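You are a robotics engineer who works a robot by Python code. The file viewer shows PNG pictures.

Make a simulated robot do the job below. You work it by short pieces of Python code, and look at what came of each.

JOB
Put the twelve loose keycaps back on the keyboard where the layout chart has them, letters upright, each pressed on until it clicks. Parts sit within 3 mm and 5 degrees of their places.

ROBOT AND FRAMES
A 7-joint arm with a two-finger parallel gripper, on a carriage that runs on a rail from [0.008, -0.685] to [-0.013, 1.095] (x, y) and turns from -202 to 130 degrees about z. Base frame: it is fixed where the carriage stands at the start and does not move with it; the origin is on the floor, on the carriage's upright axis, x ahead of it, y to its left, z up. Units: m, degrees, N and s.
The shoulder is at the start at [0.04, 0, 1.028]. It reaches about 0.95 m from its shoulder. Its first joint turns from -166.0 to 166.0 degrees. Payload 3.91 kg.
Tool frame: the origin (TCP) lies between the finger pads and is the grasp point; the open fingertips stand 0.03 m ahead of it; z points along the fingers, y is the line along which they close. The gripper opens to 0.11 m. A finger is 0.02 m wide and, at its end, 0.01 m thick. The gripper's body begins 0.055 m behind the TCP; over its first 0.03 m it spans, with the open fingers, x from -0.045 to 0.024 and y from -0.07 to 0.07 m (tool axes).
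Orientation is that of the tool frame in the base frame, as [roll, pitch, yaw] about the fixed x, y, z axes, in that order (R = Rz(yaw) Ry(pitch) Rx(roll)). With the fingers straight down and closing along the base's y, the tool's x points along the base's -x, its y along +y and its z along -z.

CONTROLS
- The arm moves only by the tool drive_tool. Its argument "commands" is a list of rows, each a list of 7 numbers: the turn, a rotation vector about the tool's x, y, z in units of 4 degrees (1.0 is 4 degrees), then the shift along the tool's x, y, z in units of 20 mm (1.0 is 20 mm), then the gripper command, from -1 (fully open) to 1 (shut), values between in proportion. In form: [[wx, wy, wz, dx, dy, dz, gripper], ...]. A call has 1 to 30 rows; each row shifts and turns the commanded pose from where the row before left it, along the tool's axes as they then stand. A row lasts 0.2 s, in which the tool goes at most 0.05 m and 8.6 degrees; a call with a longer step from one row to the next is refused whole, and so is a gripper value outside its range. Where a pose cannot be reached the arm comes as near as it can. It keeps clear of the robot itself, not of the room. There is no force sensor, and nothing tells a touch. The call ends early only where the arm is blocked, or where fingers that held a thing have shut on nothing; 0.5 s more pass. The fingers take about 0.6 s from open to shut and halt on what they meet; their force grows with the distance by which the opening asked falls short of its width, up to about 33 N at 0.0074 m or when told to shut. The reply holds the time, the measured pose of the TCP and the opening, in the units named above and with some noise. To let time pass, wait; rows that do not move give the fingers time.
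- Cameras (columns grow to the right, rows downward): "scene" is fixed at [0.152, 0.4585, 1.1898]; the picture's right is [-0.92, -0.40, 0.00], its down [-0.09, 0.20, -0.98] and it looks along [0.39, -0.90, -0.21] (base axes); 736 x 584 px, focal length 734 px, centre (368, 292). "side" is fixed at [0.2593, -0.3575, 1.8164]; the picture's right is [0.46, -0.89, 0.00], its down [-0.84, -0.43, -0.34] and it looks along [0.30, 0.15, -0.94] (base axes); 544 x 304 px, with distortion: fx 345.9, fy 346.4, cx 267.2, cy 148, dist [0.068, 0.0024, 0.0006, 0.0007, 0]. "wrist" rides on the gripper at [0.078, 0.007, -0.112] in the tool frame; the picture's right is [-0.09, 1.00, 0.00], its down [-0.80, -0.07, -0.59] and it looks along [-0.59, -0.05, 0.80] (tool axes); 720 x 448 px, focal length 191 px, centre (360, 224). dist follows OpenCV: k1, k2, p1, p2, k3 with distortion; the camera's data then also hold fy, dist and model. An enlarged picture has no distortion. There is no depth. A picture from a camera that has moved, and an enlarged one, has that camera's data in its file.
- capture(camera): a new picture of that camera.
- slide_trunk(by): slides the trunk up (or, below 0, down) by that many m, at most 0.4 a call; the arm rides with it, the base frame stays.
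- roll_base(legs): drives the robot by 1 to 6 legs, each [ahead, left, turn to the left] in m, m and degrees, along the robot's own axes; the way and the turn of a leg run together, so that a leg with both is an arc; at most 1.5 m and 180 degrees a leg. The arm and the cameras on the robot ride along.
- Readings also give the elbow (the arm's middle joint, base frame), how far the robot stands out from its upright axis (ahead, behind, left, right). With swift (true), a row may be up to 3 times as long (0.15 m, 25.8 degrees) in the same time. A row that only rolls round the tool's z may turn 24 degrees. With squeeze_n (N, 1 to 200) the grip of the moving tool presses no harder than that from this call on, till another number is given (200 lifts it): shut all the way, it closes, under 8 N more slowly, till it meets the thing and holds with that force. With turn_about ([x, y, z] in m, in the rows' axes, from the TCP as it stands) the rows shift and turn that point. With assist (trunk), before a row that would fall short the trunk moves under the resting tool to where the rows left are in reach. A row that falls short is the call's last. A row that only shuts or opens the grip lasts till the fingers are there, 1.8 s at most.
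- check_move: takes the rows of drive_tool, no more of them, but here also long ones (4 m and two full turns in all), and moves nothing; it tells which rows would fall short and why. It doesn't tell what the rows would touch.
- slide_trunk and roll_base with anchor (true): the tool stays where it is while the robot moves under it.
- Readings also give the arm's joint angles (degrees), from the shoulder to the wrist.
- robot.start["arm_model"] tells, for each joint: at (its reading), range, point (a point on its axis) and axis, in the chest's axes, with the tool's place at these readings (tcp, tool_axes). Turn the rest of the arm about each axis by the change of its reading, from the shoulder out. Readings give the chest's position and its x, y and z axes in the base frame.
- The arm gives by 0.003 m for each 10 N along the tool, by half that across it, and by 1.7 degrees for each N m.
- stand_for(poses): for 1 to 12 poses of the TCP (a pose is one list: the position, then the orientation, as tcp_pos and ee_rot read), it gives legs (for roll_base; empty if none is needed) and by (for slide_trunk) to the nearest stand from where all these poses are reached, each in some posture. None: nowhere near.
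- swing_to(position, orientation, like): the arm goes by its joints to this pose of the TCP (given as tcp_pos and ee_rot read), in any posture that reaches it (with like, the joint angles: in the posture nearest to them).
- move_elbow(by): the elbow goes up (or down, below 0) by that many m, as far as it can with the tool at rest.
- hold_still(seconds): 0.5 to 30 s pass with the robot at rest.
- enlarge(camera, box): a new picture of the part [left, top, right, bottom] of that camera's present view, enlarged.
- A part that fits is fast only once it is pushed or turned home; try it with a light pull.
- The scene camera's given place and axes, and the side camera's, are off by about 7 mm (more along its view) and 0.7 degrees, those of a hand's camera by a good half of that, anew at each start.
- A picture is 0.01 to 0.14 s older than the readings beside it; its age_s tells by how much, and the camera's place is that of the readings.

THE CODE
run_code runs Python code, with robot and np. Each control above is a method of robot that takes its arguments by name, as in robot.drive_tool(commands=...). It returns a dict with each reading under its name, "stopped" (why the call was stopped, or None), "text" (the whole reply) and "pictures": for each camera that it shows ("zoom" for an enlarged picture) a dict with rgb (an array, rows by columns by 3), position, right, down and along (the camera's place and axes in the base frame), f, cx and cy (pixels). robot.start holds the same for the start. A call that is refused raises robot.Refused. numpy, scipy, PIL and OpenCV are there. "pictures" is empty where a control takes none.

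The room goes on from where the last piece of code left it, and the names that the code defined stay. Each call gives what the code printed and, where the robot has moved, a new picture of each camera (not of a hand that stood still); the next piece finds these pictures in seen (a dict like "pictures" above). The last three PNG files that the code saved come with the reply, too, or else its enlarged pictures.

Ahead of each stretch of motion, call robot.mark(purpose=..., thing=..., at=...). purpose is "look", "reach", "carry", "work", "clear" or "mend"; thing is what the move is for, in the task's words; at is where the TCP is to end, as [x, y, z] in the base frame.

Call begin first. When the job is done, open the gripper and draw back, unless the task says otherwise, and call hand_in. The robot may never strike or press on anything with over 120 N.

Request:
begin()

```text
The code runs in /workdir/runs/start0.
clock: 0.0
tcp_pos: [0.2118, -0.3898, 1.106]
ee_rot: [-179.9, -0.1, -180.0]
gripper_width: 0.1102
joint angles: [69.4, 5.7, 3.4, 104.8, -0.4, 69.6, -65.9]
elbow: [0.0652, -0.0685, 1.4022]
trunk travel left (down, up): [-0.473, 0.117]
robot x, y, heading: [0.0029, 0.0001, 0.2]
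stands out: [0.263, 0.209, 1.306, 0.896]
chest position: [0.001, -0.0001, 1.0269]
chest axes: [[1.0, 0.0, 0.0], [0.0, 1.0, 0.0], [0.0, 0.0, 1.0]]
at 0 s; pictures: scene, wrist, side
```

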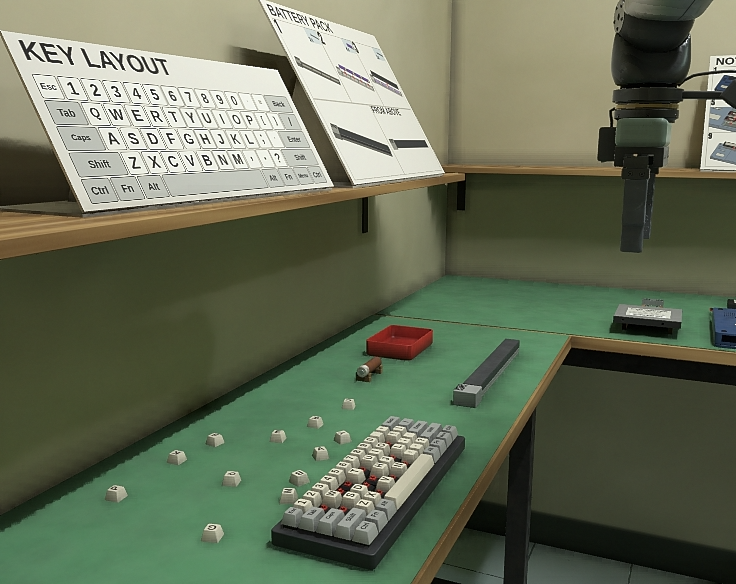

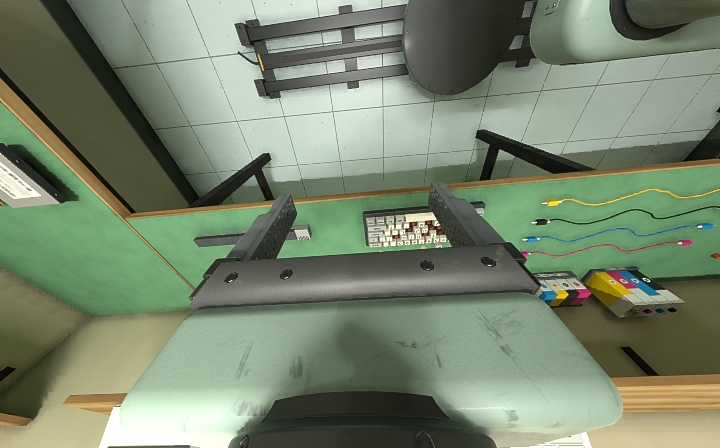

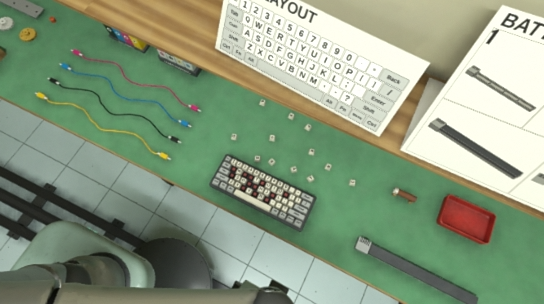

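```python
from PIL import Image
import cv2, json
print(robot.start.keys())
print(robot.start['arm_model'])
for k,v in robot.start['pictures'].items():
    print(k,{a:b for a,b in v.items() if a!='rgb'}, v['rgb'].shape)
def zoom(cam,box,name):
    r=robot.enlarge(camera=cam,box=box)
    p=r['pictures']['zoom']
    Image.fromarray(p['rgb']).save(name+'.png')
    return p
z1=zoom('scene',[0,20,340,220],'z1')
z2=zoom('side',[200,140,330,240],'z2')
z3=zoom('side',[220,85,370,200],'z3')
print({a:b for a,b in z2.items() if a!='rgb'}, z2['rgb'].shape)
```

```text
dict_keys(['stopped', 'text', 'clock', 'tcp_pos', 'ee_rot', 'gripper_width', 'joint angles', 'elbow', 'trunk travel left (down, up)', 'robot x, y, heading', 'stands out', 'chest position', 'chest axes', 'pictures', 'arm_model'])
{'at': [69.43, 5.66, 3.42, 104.79, -0.36, 69.56, -65.91], 'range': [[-164.0, 164.0], [-84.0, 118.0], [-147.0, 147.0], [2.0, 147.0], [-164.0, 164.0], [-115.0, 115.0], [-172.0, 172.0]], 'point': [[0.04, 0.0, -0.16], [0.04, 0.0, 0.0], [0.044, -0.0105, 0.1134], [0.0685, -0.0695, 0.3744], [0.1177, -0.1802, 0.3696], [0.2114, -0.3895, 0.2841], [0.2114, -0.3895, 0.2141]], 'axis': [[0.0, 0.0, -1.0], [0.9362, 0.3514, 0.0], [0.0347, -0.0924, 0.9951], [0.9137, 0.4063, 0.0059], [0.3826, -0.8554, -0.3493], [0.9128, 0.4083, 0.0], [0.0, 0.0, -1.0]], 'slides': [False, False, False, False, False, False, False], 'tcp': [0.2114, -0.3895, 0.0791], 'tool_axes': [[-1.0, -0.0001, 0.0], [-0.0001, 1.0, 0.0], [0.0, 0.0, -1.0]]}
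scene {'position': array([0.152 , 0.4585, 1.1898]), 'right': array([-0.9162, -0.4006,  0.    ]), 'down': array([-0.0857,  0.1959, -0.9769]), 'along': array([ 0.3913, -0.8951, -0.2138]), 'f': 733.7, 'cx': 368.0, 'cy': 292.0, 'age_s': 0.041} (584, 736, 3)
wrist {'position': array([ 0.1336, -0.3815,  1.218 ]), 'right': array([8.94e-02, 9.96e-01, 1.00e-04]), 'down': array([ 0.8005, -0.0719,  0.595 ]), 'along': array([ 0.5926, -0.0531, -0.8037]), 'f': 190.8, 'cx': 360.0, 'cy': 224.0, 'age_s': 0.048} (448, 720, 3)
side {'position': array([ 0.2593, -0.3575,  1.8164]), 'right': array([ 0.4582, -0.8888,  0.    ]), 'down': array([-0.8366, -0.4313, -0.3377]), 'along': array([ 0.3002,  0.1547, -0.9413]), 'f': 345.9, 'cx': 267.2, 'cy': 148.0, 'fy': 346.4, 'dist': array([0.068 , 0.0024, 0.0006, 0.0007, 0.    ]), 'model': 'radial', 'age_s': 0.037} (304, 544, 3)
{'position': array([ 0.2593, -0.3575,  1.8164]), 'right': array([ 0.4582, -0.8888,  0.    ]), 'down': array([-0.8366, -0.4313, -0.3377]), 'along': array([ 0.3002,  0.1547, -0.9413]), 'f': 1069.3, 'cx': 278.8, 'cy': 24.7, 'age_s': 0.037} (307, 544, 3)
at 0 s; pictures: z1.png, z2.png, z3.png
```

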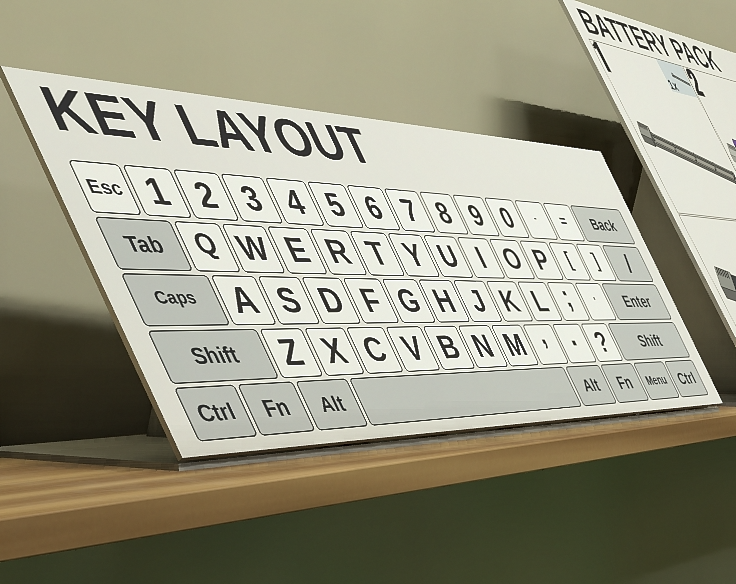

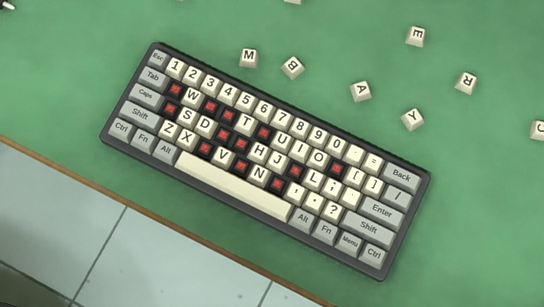

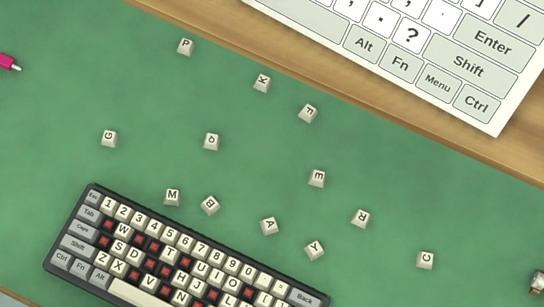

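```python
def zoomc(cam,cx,cy,name=None,k=6):
    W,H={'side':(544,304),'scene':(736,584),'wrist':(720,448)}[cam]
    w,h=W/k,H/k
    box=[int(round(cx-w/2)),int(round(cy-h/2)),int(round(cx+w/2)),int(round(cy+h/2))]
    r=robot.enlarge(camera=cam,box=box)
    p=r['pictures']['zoom']
    if name: Image.fromarray(p['rgb']).resize((p['rgb'].shape[1]*2,p['rgb'].shape[0]*2),Image.LANCZOS).save(name+'.png')
    return p
kl=zoomc('side',243,180,'a')
kr=zoomc('side',283,203,'b')
ks=zoomc('scene',370,490,'c',k=3.5)
for p in (kl,kr,ks): print({a:b for a,b in p.items() if a!='rgb'}, p['rgb'].shape)
```

```text
{'position': array([ 0.2593, -0.3575,  1.8164]), 'right': array([ 0.4582, -0.8888,  0.    ]), 'down': array([-0.8366, -0.4313, -0.3377]), 'along': array([ 0.3002,  0.1547, -0.9413]), 'f': 2094.8, 'cx': 418.0, 'cy': -39.6, 'age_s': 0.037} (307, 544, 3)
{'position': array([ 0.2593, -0.3575,  1.8164]), 'right': array([ 0.4582, -0.8888,  0.    ]), 'down': array([-0.8366, -0.4313, -0.3377]), 'along': array([ 0.3002,  0.1547, -0.9413]), 'f': 2096.6, 'cx': 176.5, 'cy': -178.1, 'age_s': 0.037} (307, 544, 3)
{'position': array([0.152 , 0.4585, 1.1898]), 'right': array([-0.9162, -0.4006,  0.    ]), 'down': array([-0.0857,  0.1959, -0.9769]), 'along': array([ 0.3913, -0.8951, -0.2138]), 'f': 2571.5, 'cx': 361.0, 'cy': -401.9, 'age_s': 0.041} (584, 736, 3)
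at 0 s; pictures: a.png, b.png, c.png
```

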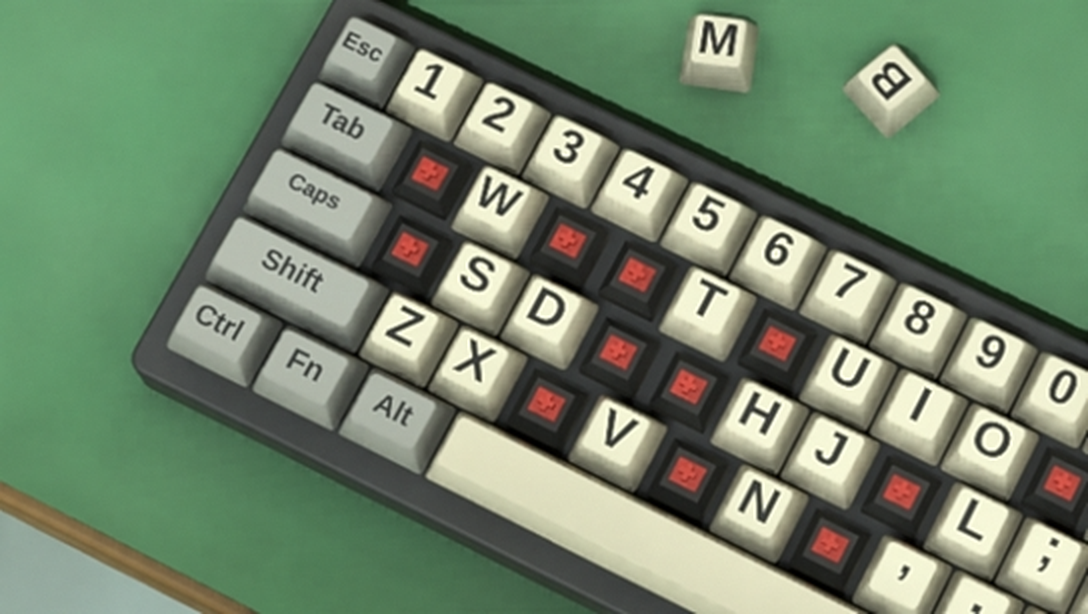

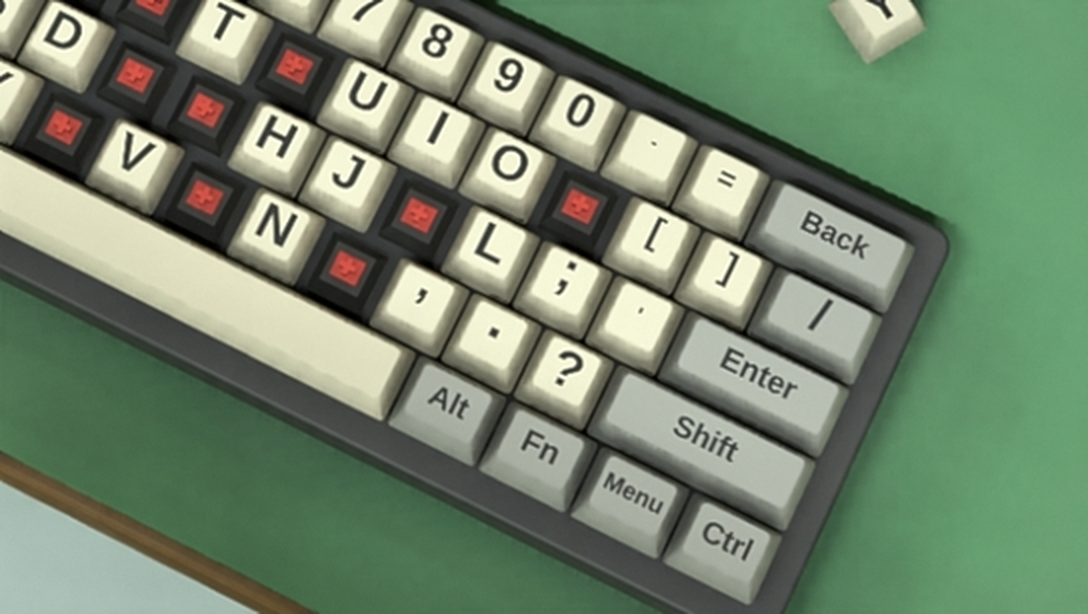

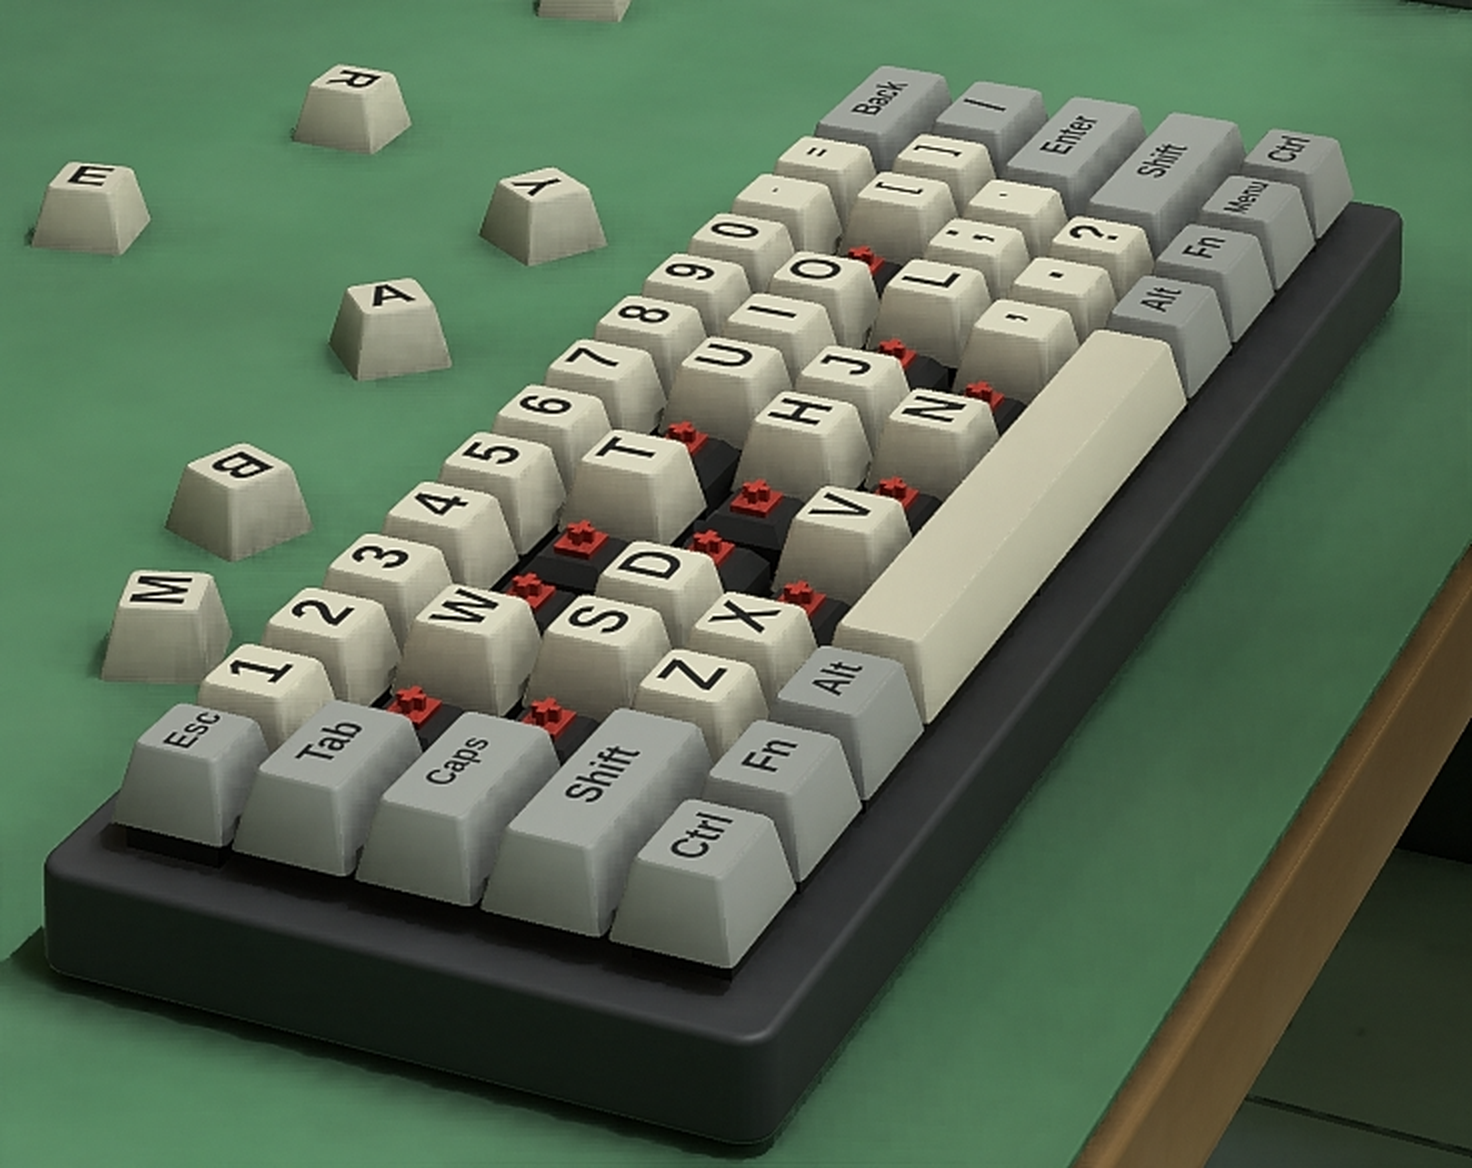

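```python
def ray(p,u,v):
    d=p['right']*(u-p['cx'])/p['f']+p['down']*(v-p['cy'])/p['f']+p['along']
    return np.array(p['position']),d/np.linalg.norm(d)
def proj(p,X):
    d=np.array(X)-p['position']
    z=d@p['along']
    return np.stack([p['cx']+p['f']*(d@p['right'])/z,p['cy']+p['f']*(d@p['down'])/z],-1)
def tri(rays):
    A=np.zeros((3,3));b=np.zeros(3)
    for o,d in rays:
        M=np.eye(3)-np.outer(d,d);A+=M;b+=M@o
    X=np.linalg.solve(A,b)
    return X,[np.linalg.norm(np.cross(X-o,d)) for o,d in rays]
sa=dict(Q=(430,171),A=(409,247),E=(567,239),R=(636,273),Y=(777,341),F=(618,350),G=(688,384),C=(547,402),B=(688,473),M=(830,543),K=(901,490),P=(1063,482))
sc=dict(Q=(411,695),A=(547,708),E=(529,582),R=(581,530),Y=(686,429),F=(711,540),G=(757,489),C=(800,591),B=(896,485),M=(984,389),K=(897,346),P=(866,253))
np.set_printoptions(precision=4,suppress=True,linewidth=150)
for k in sa:
    X,e=tri([ray(kl,sa[k][0]/2,sa[k][1]/2),ray(ks,sc[k][0]/2,sc[k][1]/2)])
    print(k,X,np.array(e))
f1=zoomc('scene',635,210,'a',k=6)
f2=zoomc('wrist',360,235,'b',k=2.5)
f3=zoomc('scene',230,470,'c',k=2.6)
```

```text
Q [ 0.4665 -0.1377  0.825 ] [0.0052 0.0052]
A [ 0.4473 -0.1424  0.8248] [0.0052 0.0052]
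E [ 0.4665 -0.1758  0.8245] [0.0055 0.0055]
R [ 0.4668 -0.1947  0.824 ] [0.0055 0.0055]
Y [ 0.467  -0.2332  0.8237] [0.006 0.006]
F [ 0.4476 -0.1999  0.8239] [0.0057 0.0057]
G [ 0.4481 -0.2188  0.8235] [0.0056 0.0056]
C [ 0.4287 -0.1906  0.8237] [0.0054 0.0054]
B [ 0.4288 -0.2289  0.8234] [0.0056 0.0056]
M [ 0.4291 -0.267   0.823 ] [0.006 0.006]
K [ 0.4481 -0.2764  0.823 ] [0.0061 0.0061]
P [ 0.4676 -0.3102  0.8224] [0.0064 0.0064]
at 0 s; pictures: a.png, b.png, c.png
```

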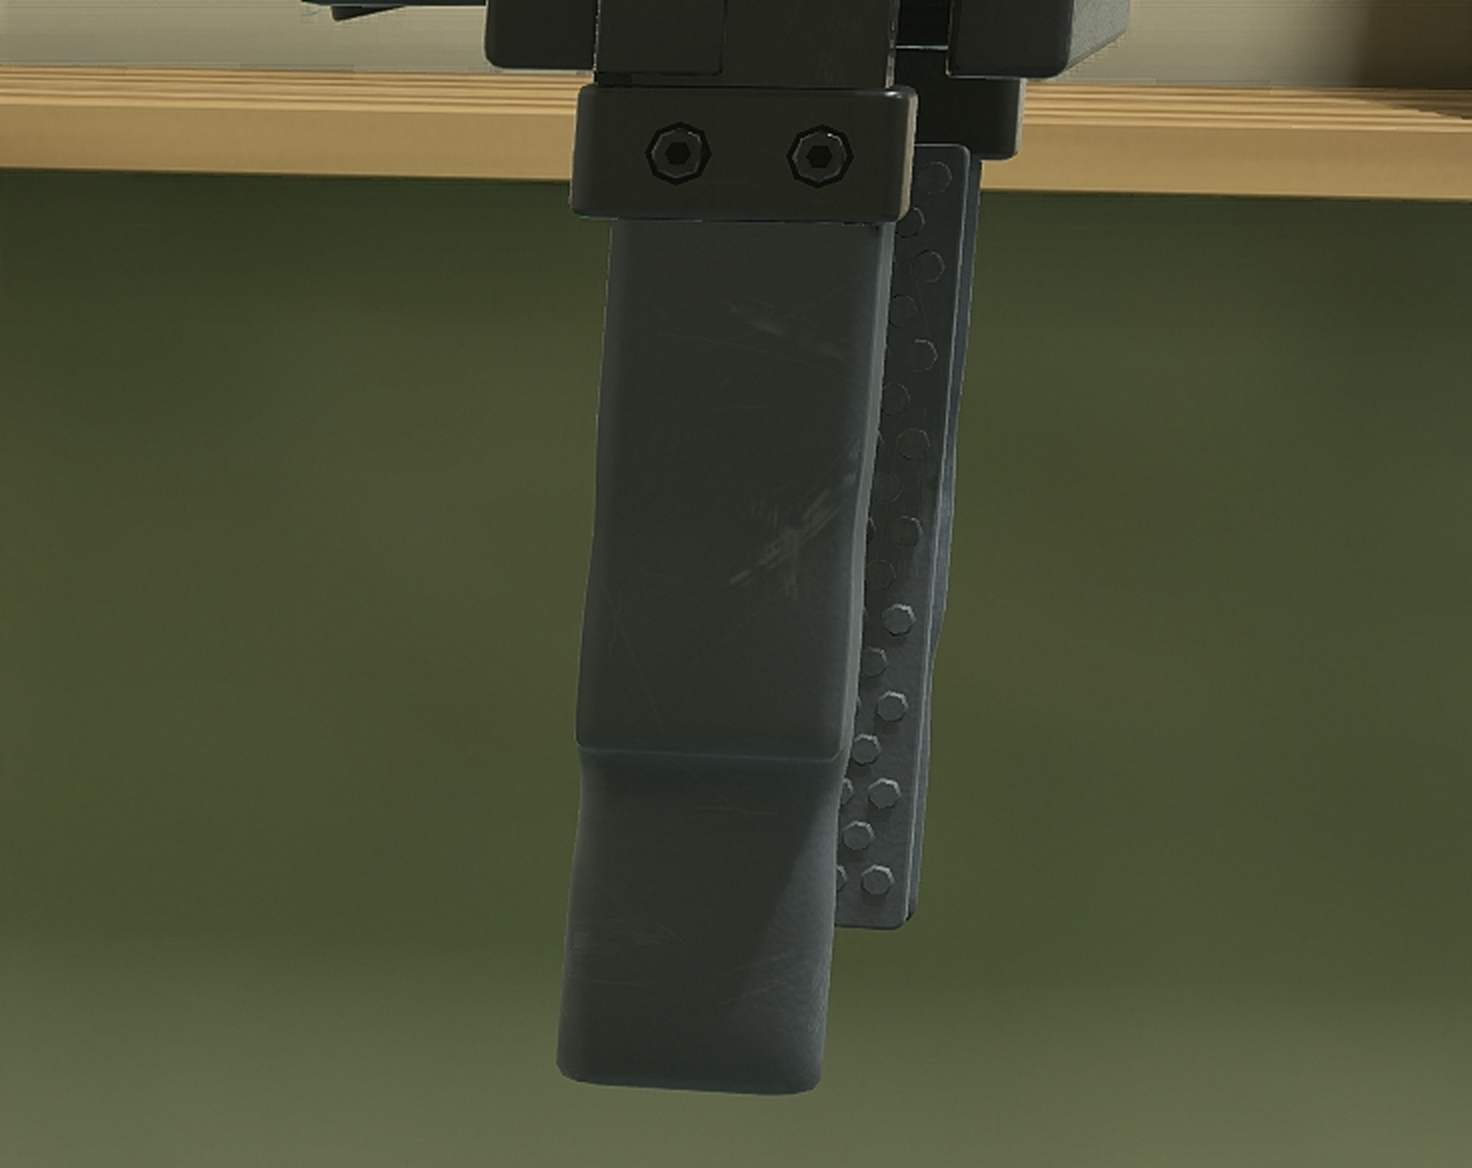

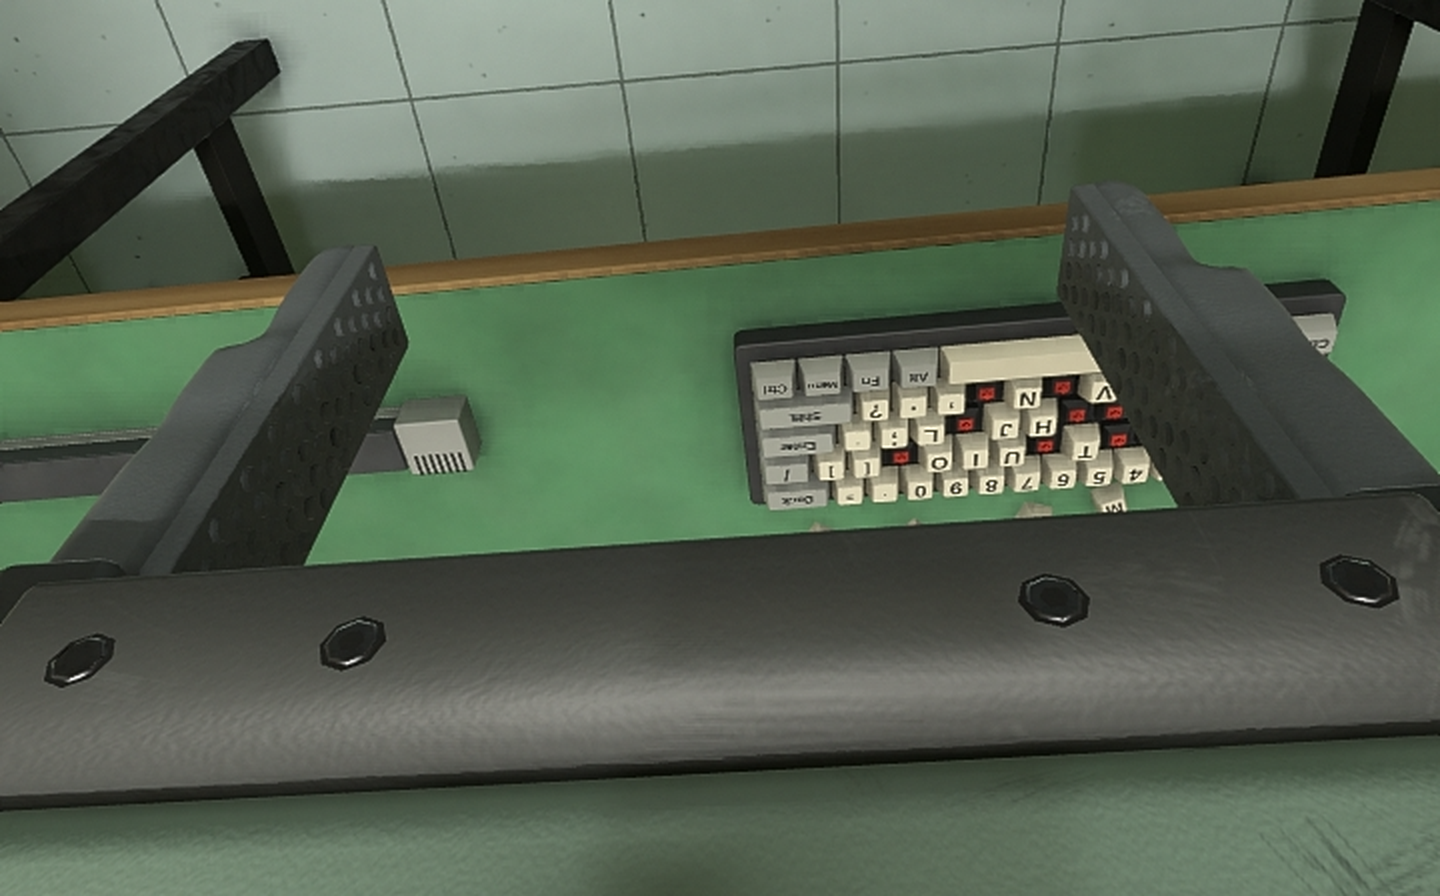

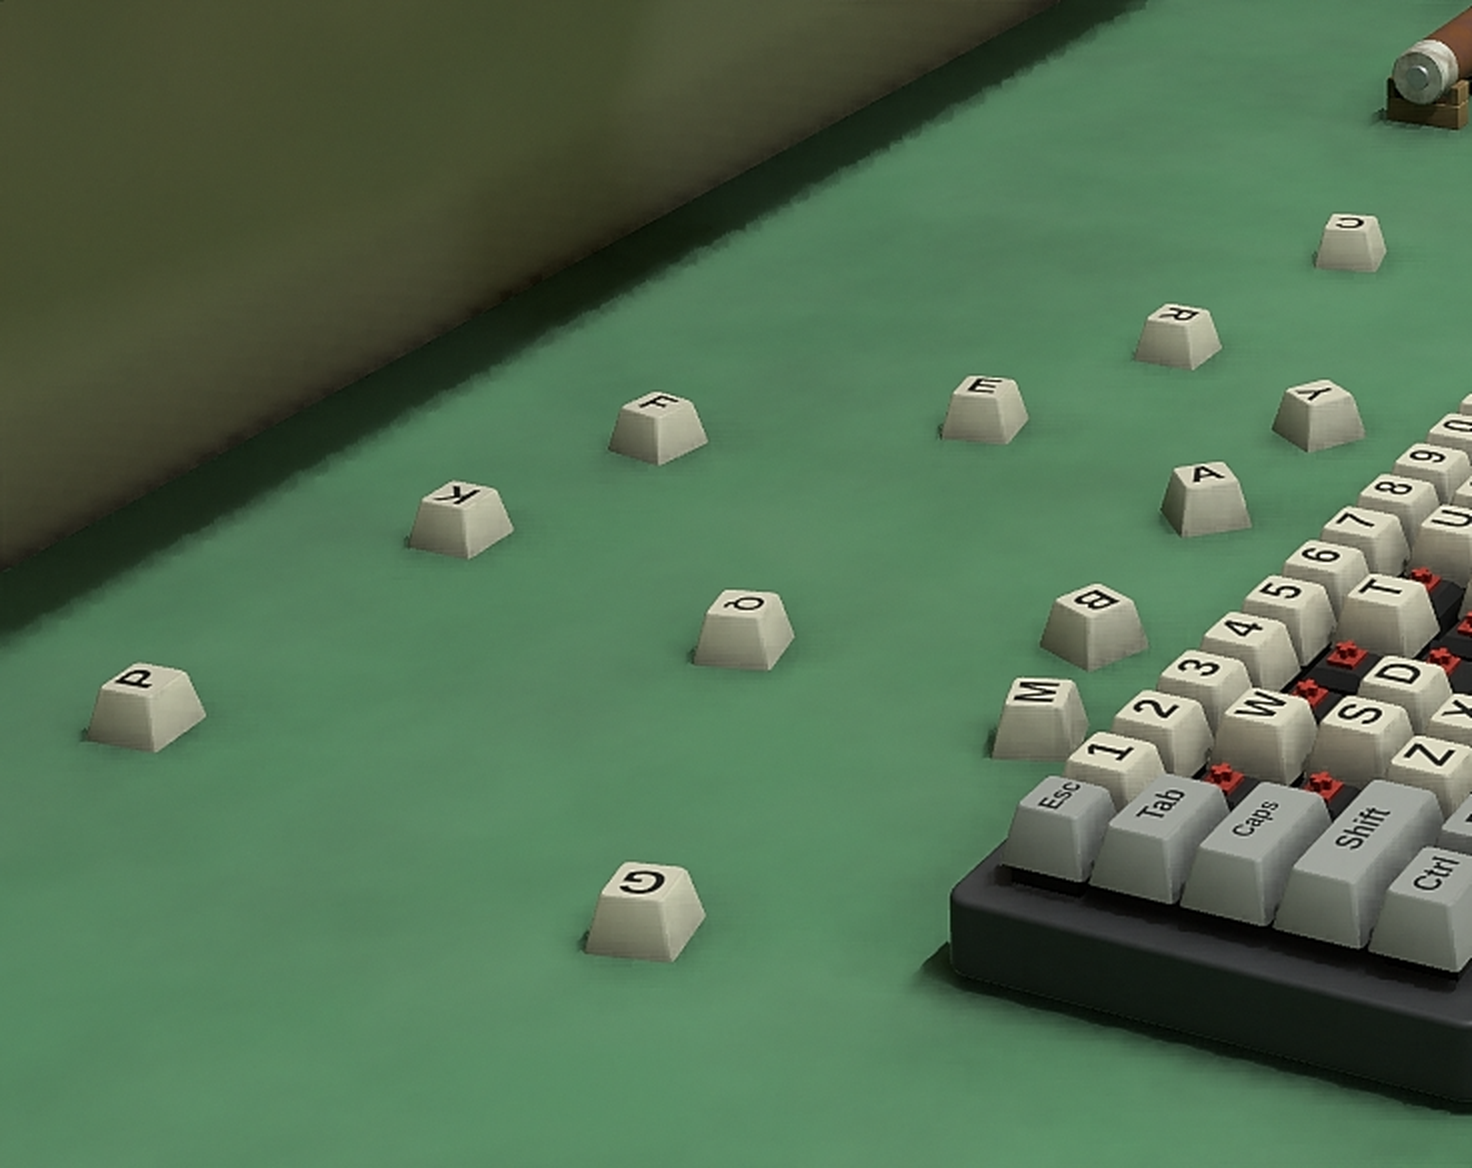

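```python
import time
t=time.time()
for i in range(4):
    r=robot.capture(camera='wrist')
    print({k:v for k,v in r.items() if k not in('pictures','text')}); p=r['pictures']['wrist']; print(p['position'],p['right'],p['along'])
print(r['text'],time.time()-t)
t=time.time()
for i in range(3):
    r=robot.enlarge(camera='wrist',box=[300,190,420,265]);p=r['pictures']['zoom'];print({a:b for a,b in p.items() if a!='rgb'},p['rgb'].shape)
print(r['text'],time.time()-t)
import os; print(os.cpu_count())
```

```text
{'stopped': None, 'taken': ''}
[ 0.1336 -0.3815  1.218 ] [0.0894 0.996  0.0001] [ 0.5926 -0.0531 -0.8037]
{'stopped': None, 'taken': ''}
[ 0.1336 -0.3815  1.218 ] [0.0894 0.996  0.0001] [ 0.5926 -0.0531 -0.8037]
{'stopped': None, 'taken': ''}
[ 0.1336 -0.3815  1.218 ] [0.0894 0.996  0.0001] [ 0.5926 -0.0531 -0.8037]
{'stopped': None, 'taken': ''}
[ 0.1336 -0.3815  1.218 ] [0.0894 0.996  0.0001] [ 0.5926 -0.0531 -0.8037]
taken 2.982694387435913
{'position': array([ 0.1336, -0.3815,  1.218 ]), 'right': array([0.0894, 0.996 , 0.0001]), 'down': array([ 0.8005, -0.0719,  0.595 ]), 'along': array([ 0.5926, -0.0531, -0.8037]), 'f': 1139.5, 'cx': 360.0, 'cy': 203.1, 'age_s': 0.048} (448, 720, 3)
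{'position': array([ 0.1336, -0.3815,  1.218 ]), 'right': array([0.0894, 0.996 , 0.0001]), 'down': array([ 0.8005, -0.0719,  0.595 ]), 'along': array([ 0.5926, -0.0531, -0.8037]), 'f': 1139.5, 'cx': 360.0, 'cy': 203.1, 'age_s': 0.048} (448, 720, 3)
{'position': array([ 0.1336, -0.3815,  1.218 ]), 'right': array([0.0894, 0.996 , 0.0001]), 'down': array([ 0.8005, -0.0719,  0.595 ]), 'along': array([ 0.5926, -0.0531, -0.8037]), 'f': 1139.5, 'cx': 360.0, 'cy': 203.1, 'age_s': 0.048} (448, 720, 3)
5.97 times; it has an f, cx and cy of its own 1.7836413383483887
2
at 0 s; pictures: 015_zoom.png, 016_zoom.png, 017_zoom.png
```

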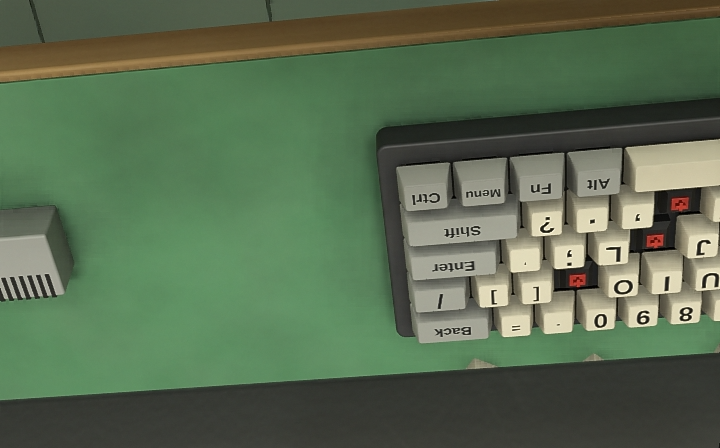

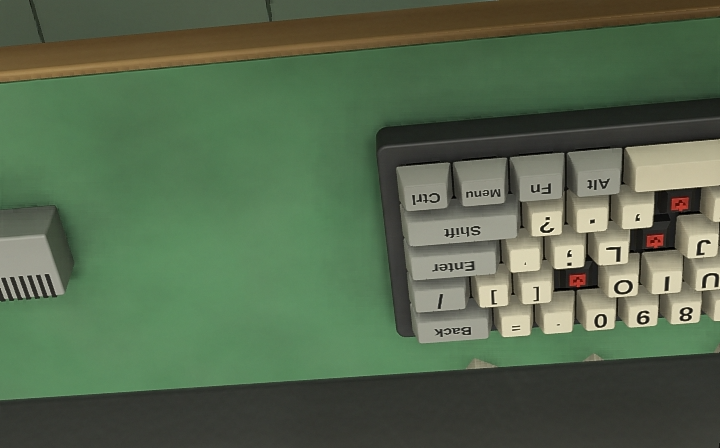

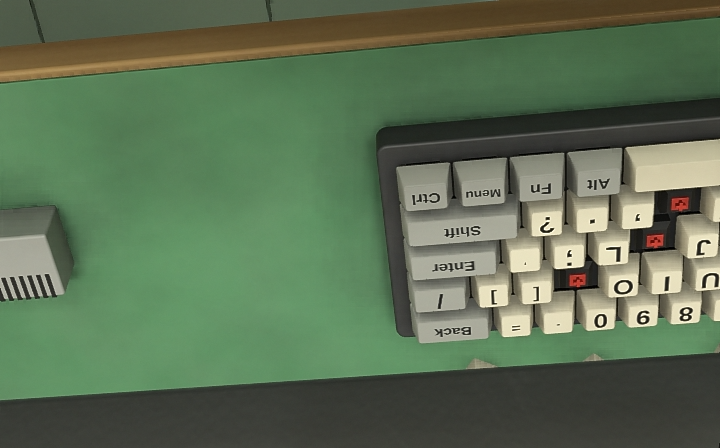

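```python
import pickle
from scipy.spatial.transform import Rotation as Rot
from scipy.optimize import least_squares
from scipy import ndimage as ndi
SZ={'side':(544,304),'scene':(736,584),'wrist':(720,448)}
K0={'side':(345.9,267.2,148.0),'scene':(733.7,368.,292.),'wrist':(190.8,360.,224.)}
def mosaic(cam,box,k=6):
    W,H=SZ[cam]; f0,cx0,cy0=K0[cam]
    l,t,r,b=box
    w,h=int(W/k),int(H/k)
    ov=8
    nx=max(1,int(np.ceil((r-l-ov)/(w-ov)))); ny=max(1,int(np.ceil((b-t-ov)/(h-ov))))
    xs=np.linspace(l,r-w,nx) if nx>1 else [(l+r-w)/2]; ys=np.linspace(t,b-h,ny) if ny>1 else [(t+b-h)/2]
    F=f0*k; CX=(cx0-l)*k; CY=(cy0-t)*k
    OW,OH=int((r-l)*k),int((b-t)*k)
    acc=np.zeros((OH,OW,3),np.float32); ws=np.zeros((OH,OW),np.float32)
    for y in ys:
        for x in xs:
            x0=int(np.clip(round(x),0,W-w));y0=int(np.clip(round(y),0,H-h))
            p=robot.enlarge(camera=cam,box=[x0,y0,x0+w,y0+h])['pictures']['zoom']
            s=F/p['f']
            M=np.array([[s,0,s*(0.5-p['cx'])+CX-0.5],[0,s,s*(0.5-p['cy'])+CY-0.5]])
            hh,ww=p['rgb'].shape[:2]
            wy=np.clip(np.minimum(np.arange(hh),np.arange(hh)[::-1])-3,0.001,15);wx=np.clip(np.minimum(np.arange(ww),np.arange(ww)[::-1])-5,0.001,15)
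            wt=cv2.warpAffine(np.outer(wy,wx).astype(np.float32),M,(OW,OH))
            im=cv2.warpAffine(p['rgb'].astype(np.float32),M,(OW,OH),flags=cv2.INTER_CUBIC,borderMode=cv2.BORDER_REPLICATE)
            acc+=im*wt[...,None];ws+=wt
    out=dict(p);out.update(rgb=np.clip(acc/np.maximum(ws,1e-9)[...,None],0,255).astype(np.uint8),f=F,cx=CX,cy=CY,cam=cam)
    return out
def show(im,name,s=1):
    if isinstance(im,dict): im=im['rgb']
    if s!=1: im=cv2.resize(im,None,fx=s,fy=s,interpolation=cv2.INTER_CUBIC if s>1 else cv2.INTER_AREA)
    Image.fromarray(im).save(name+'.png')
S0=mosaic('scene',[90,385,480,580])
D0=mosaic('side',[200,88,370,238])
W0=mosaic('wrist',[240,170,490,265])
SF0=f1
show(S0,'a',0.75);show(D0,'b',1.5);show(W0,'c')
```

```text
at 0 s; pictures: a.png, b.png, c.png
```

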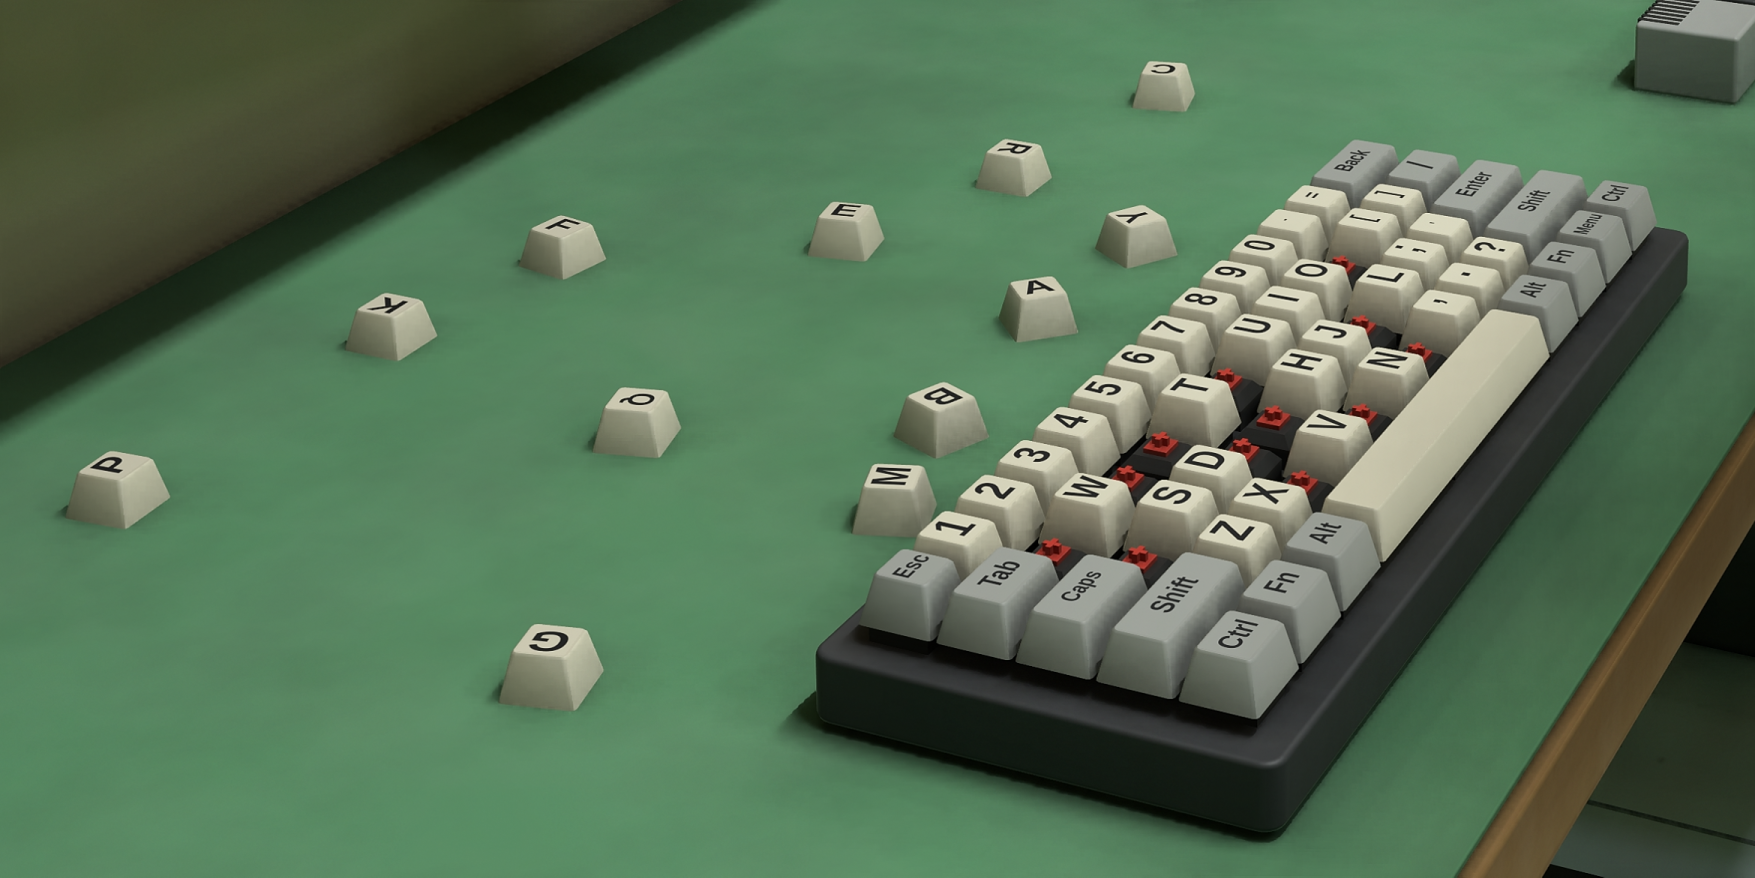

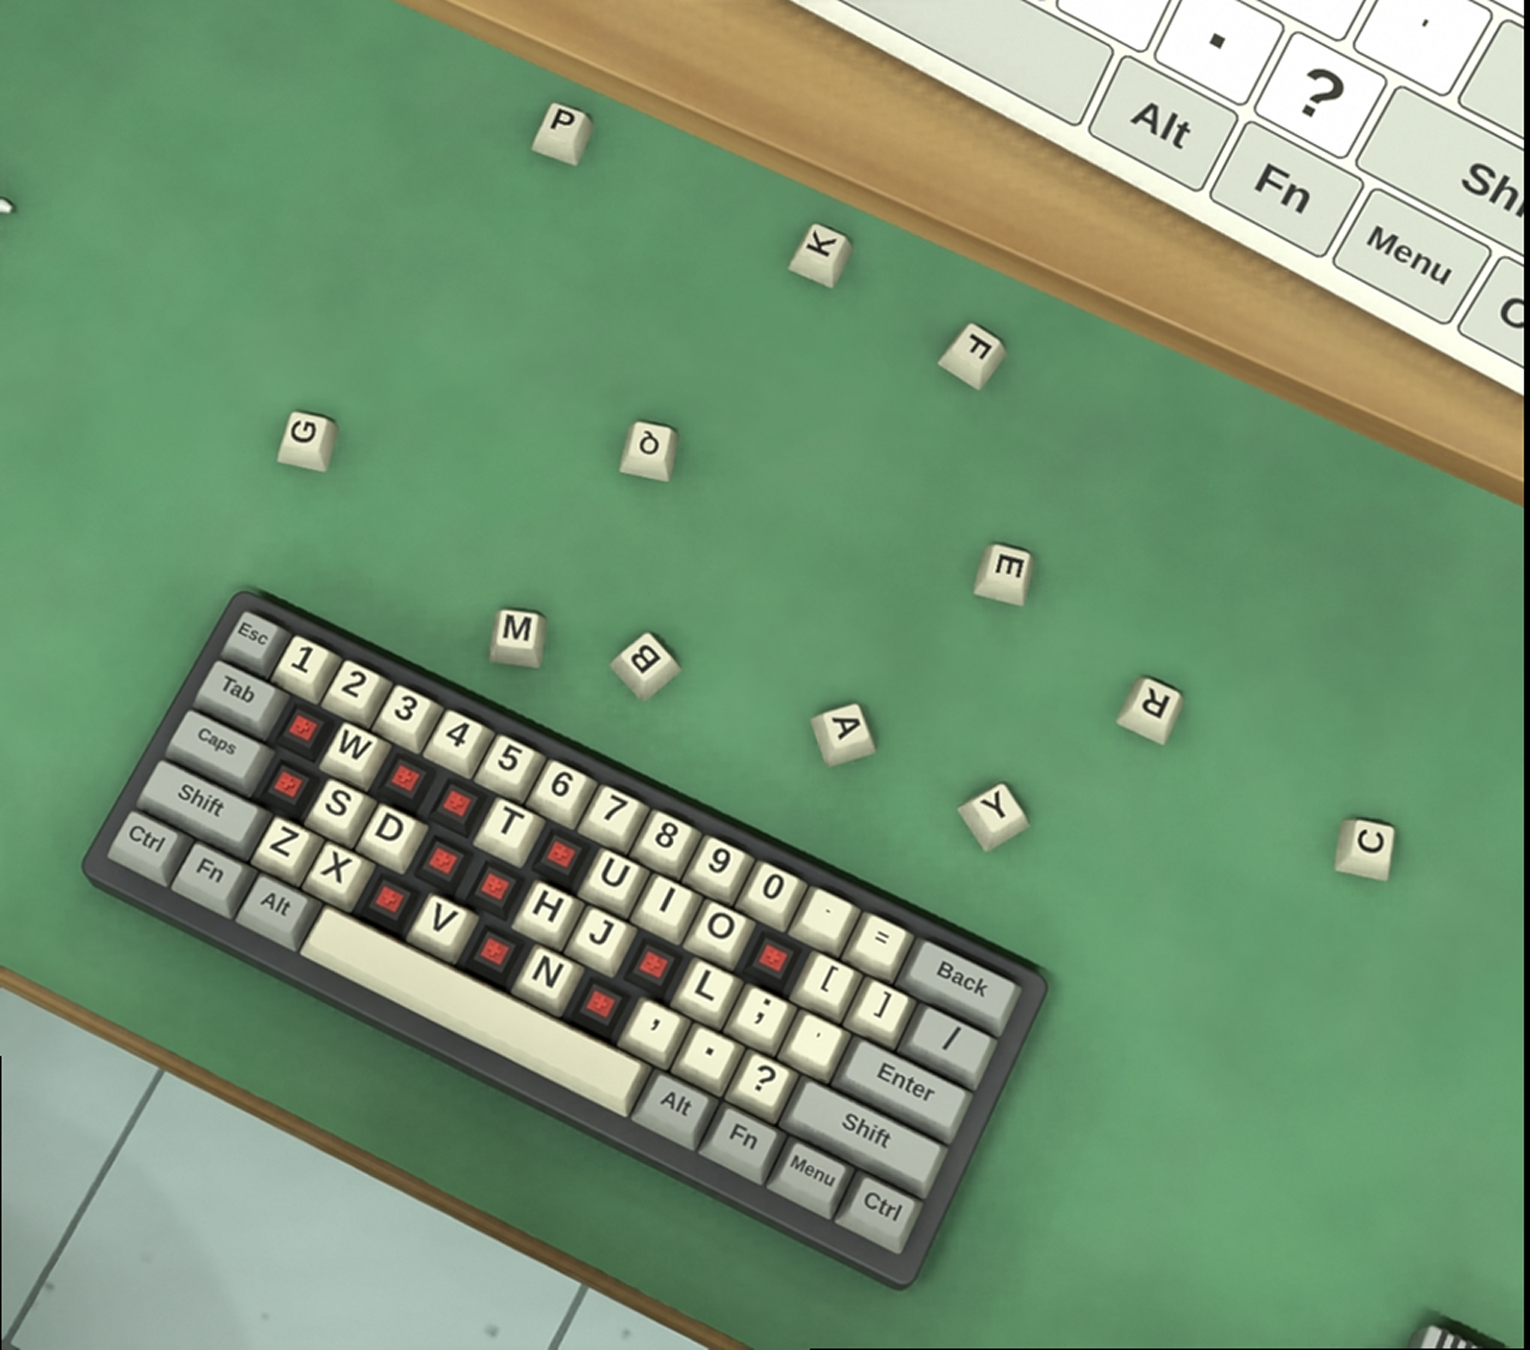

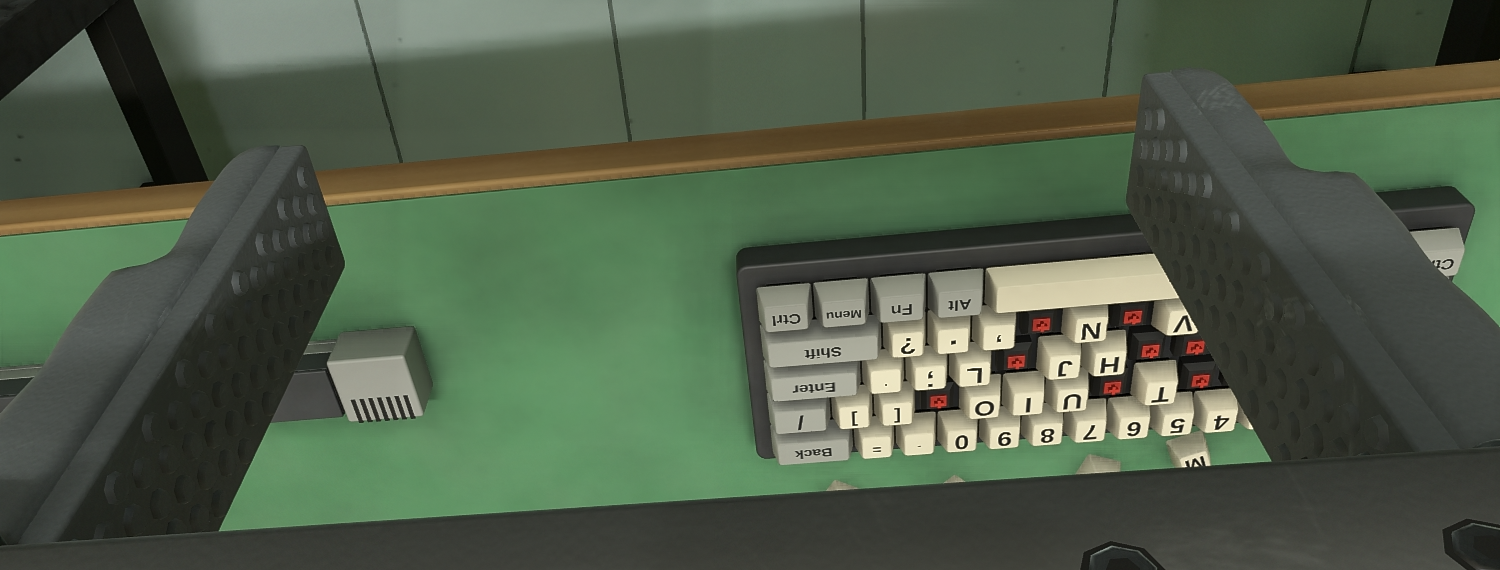

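```python
def crop(p,box,s):
    l,t,r,b=[int(v) for v in box]
    q=dict(p); M=np.array([[s,0,s*(0.5-l)-0.5],[0,s,s*(0.5-t)-0.5]],float)
    q['rgb']=cv2.warpAffine(p['rgb'],M,(int((r-l)*s),int((b-t)*s)),flags=cv2.INTER_CUBIC)
    q['f']=p['f']*s;q['cx']=(p['cx']-l)*s;q['cy']=(p['cy']-t)*s
    return q
ca=crop(S0,[1450,450,1900,700],3); show(ca,'a')
cb=crop(S0,[640,800,840,970],5); show(cb,'b')
cc=crop(S0,[1400,720,1850,1130],3); show(cc,'c')
```

```text
at 0 s; pictures: a.png, b.png, c.png
```

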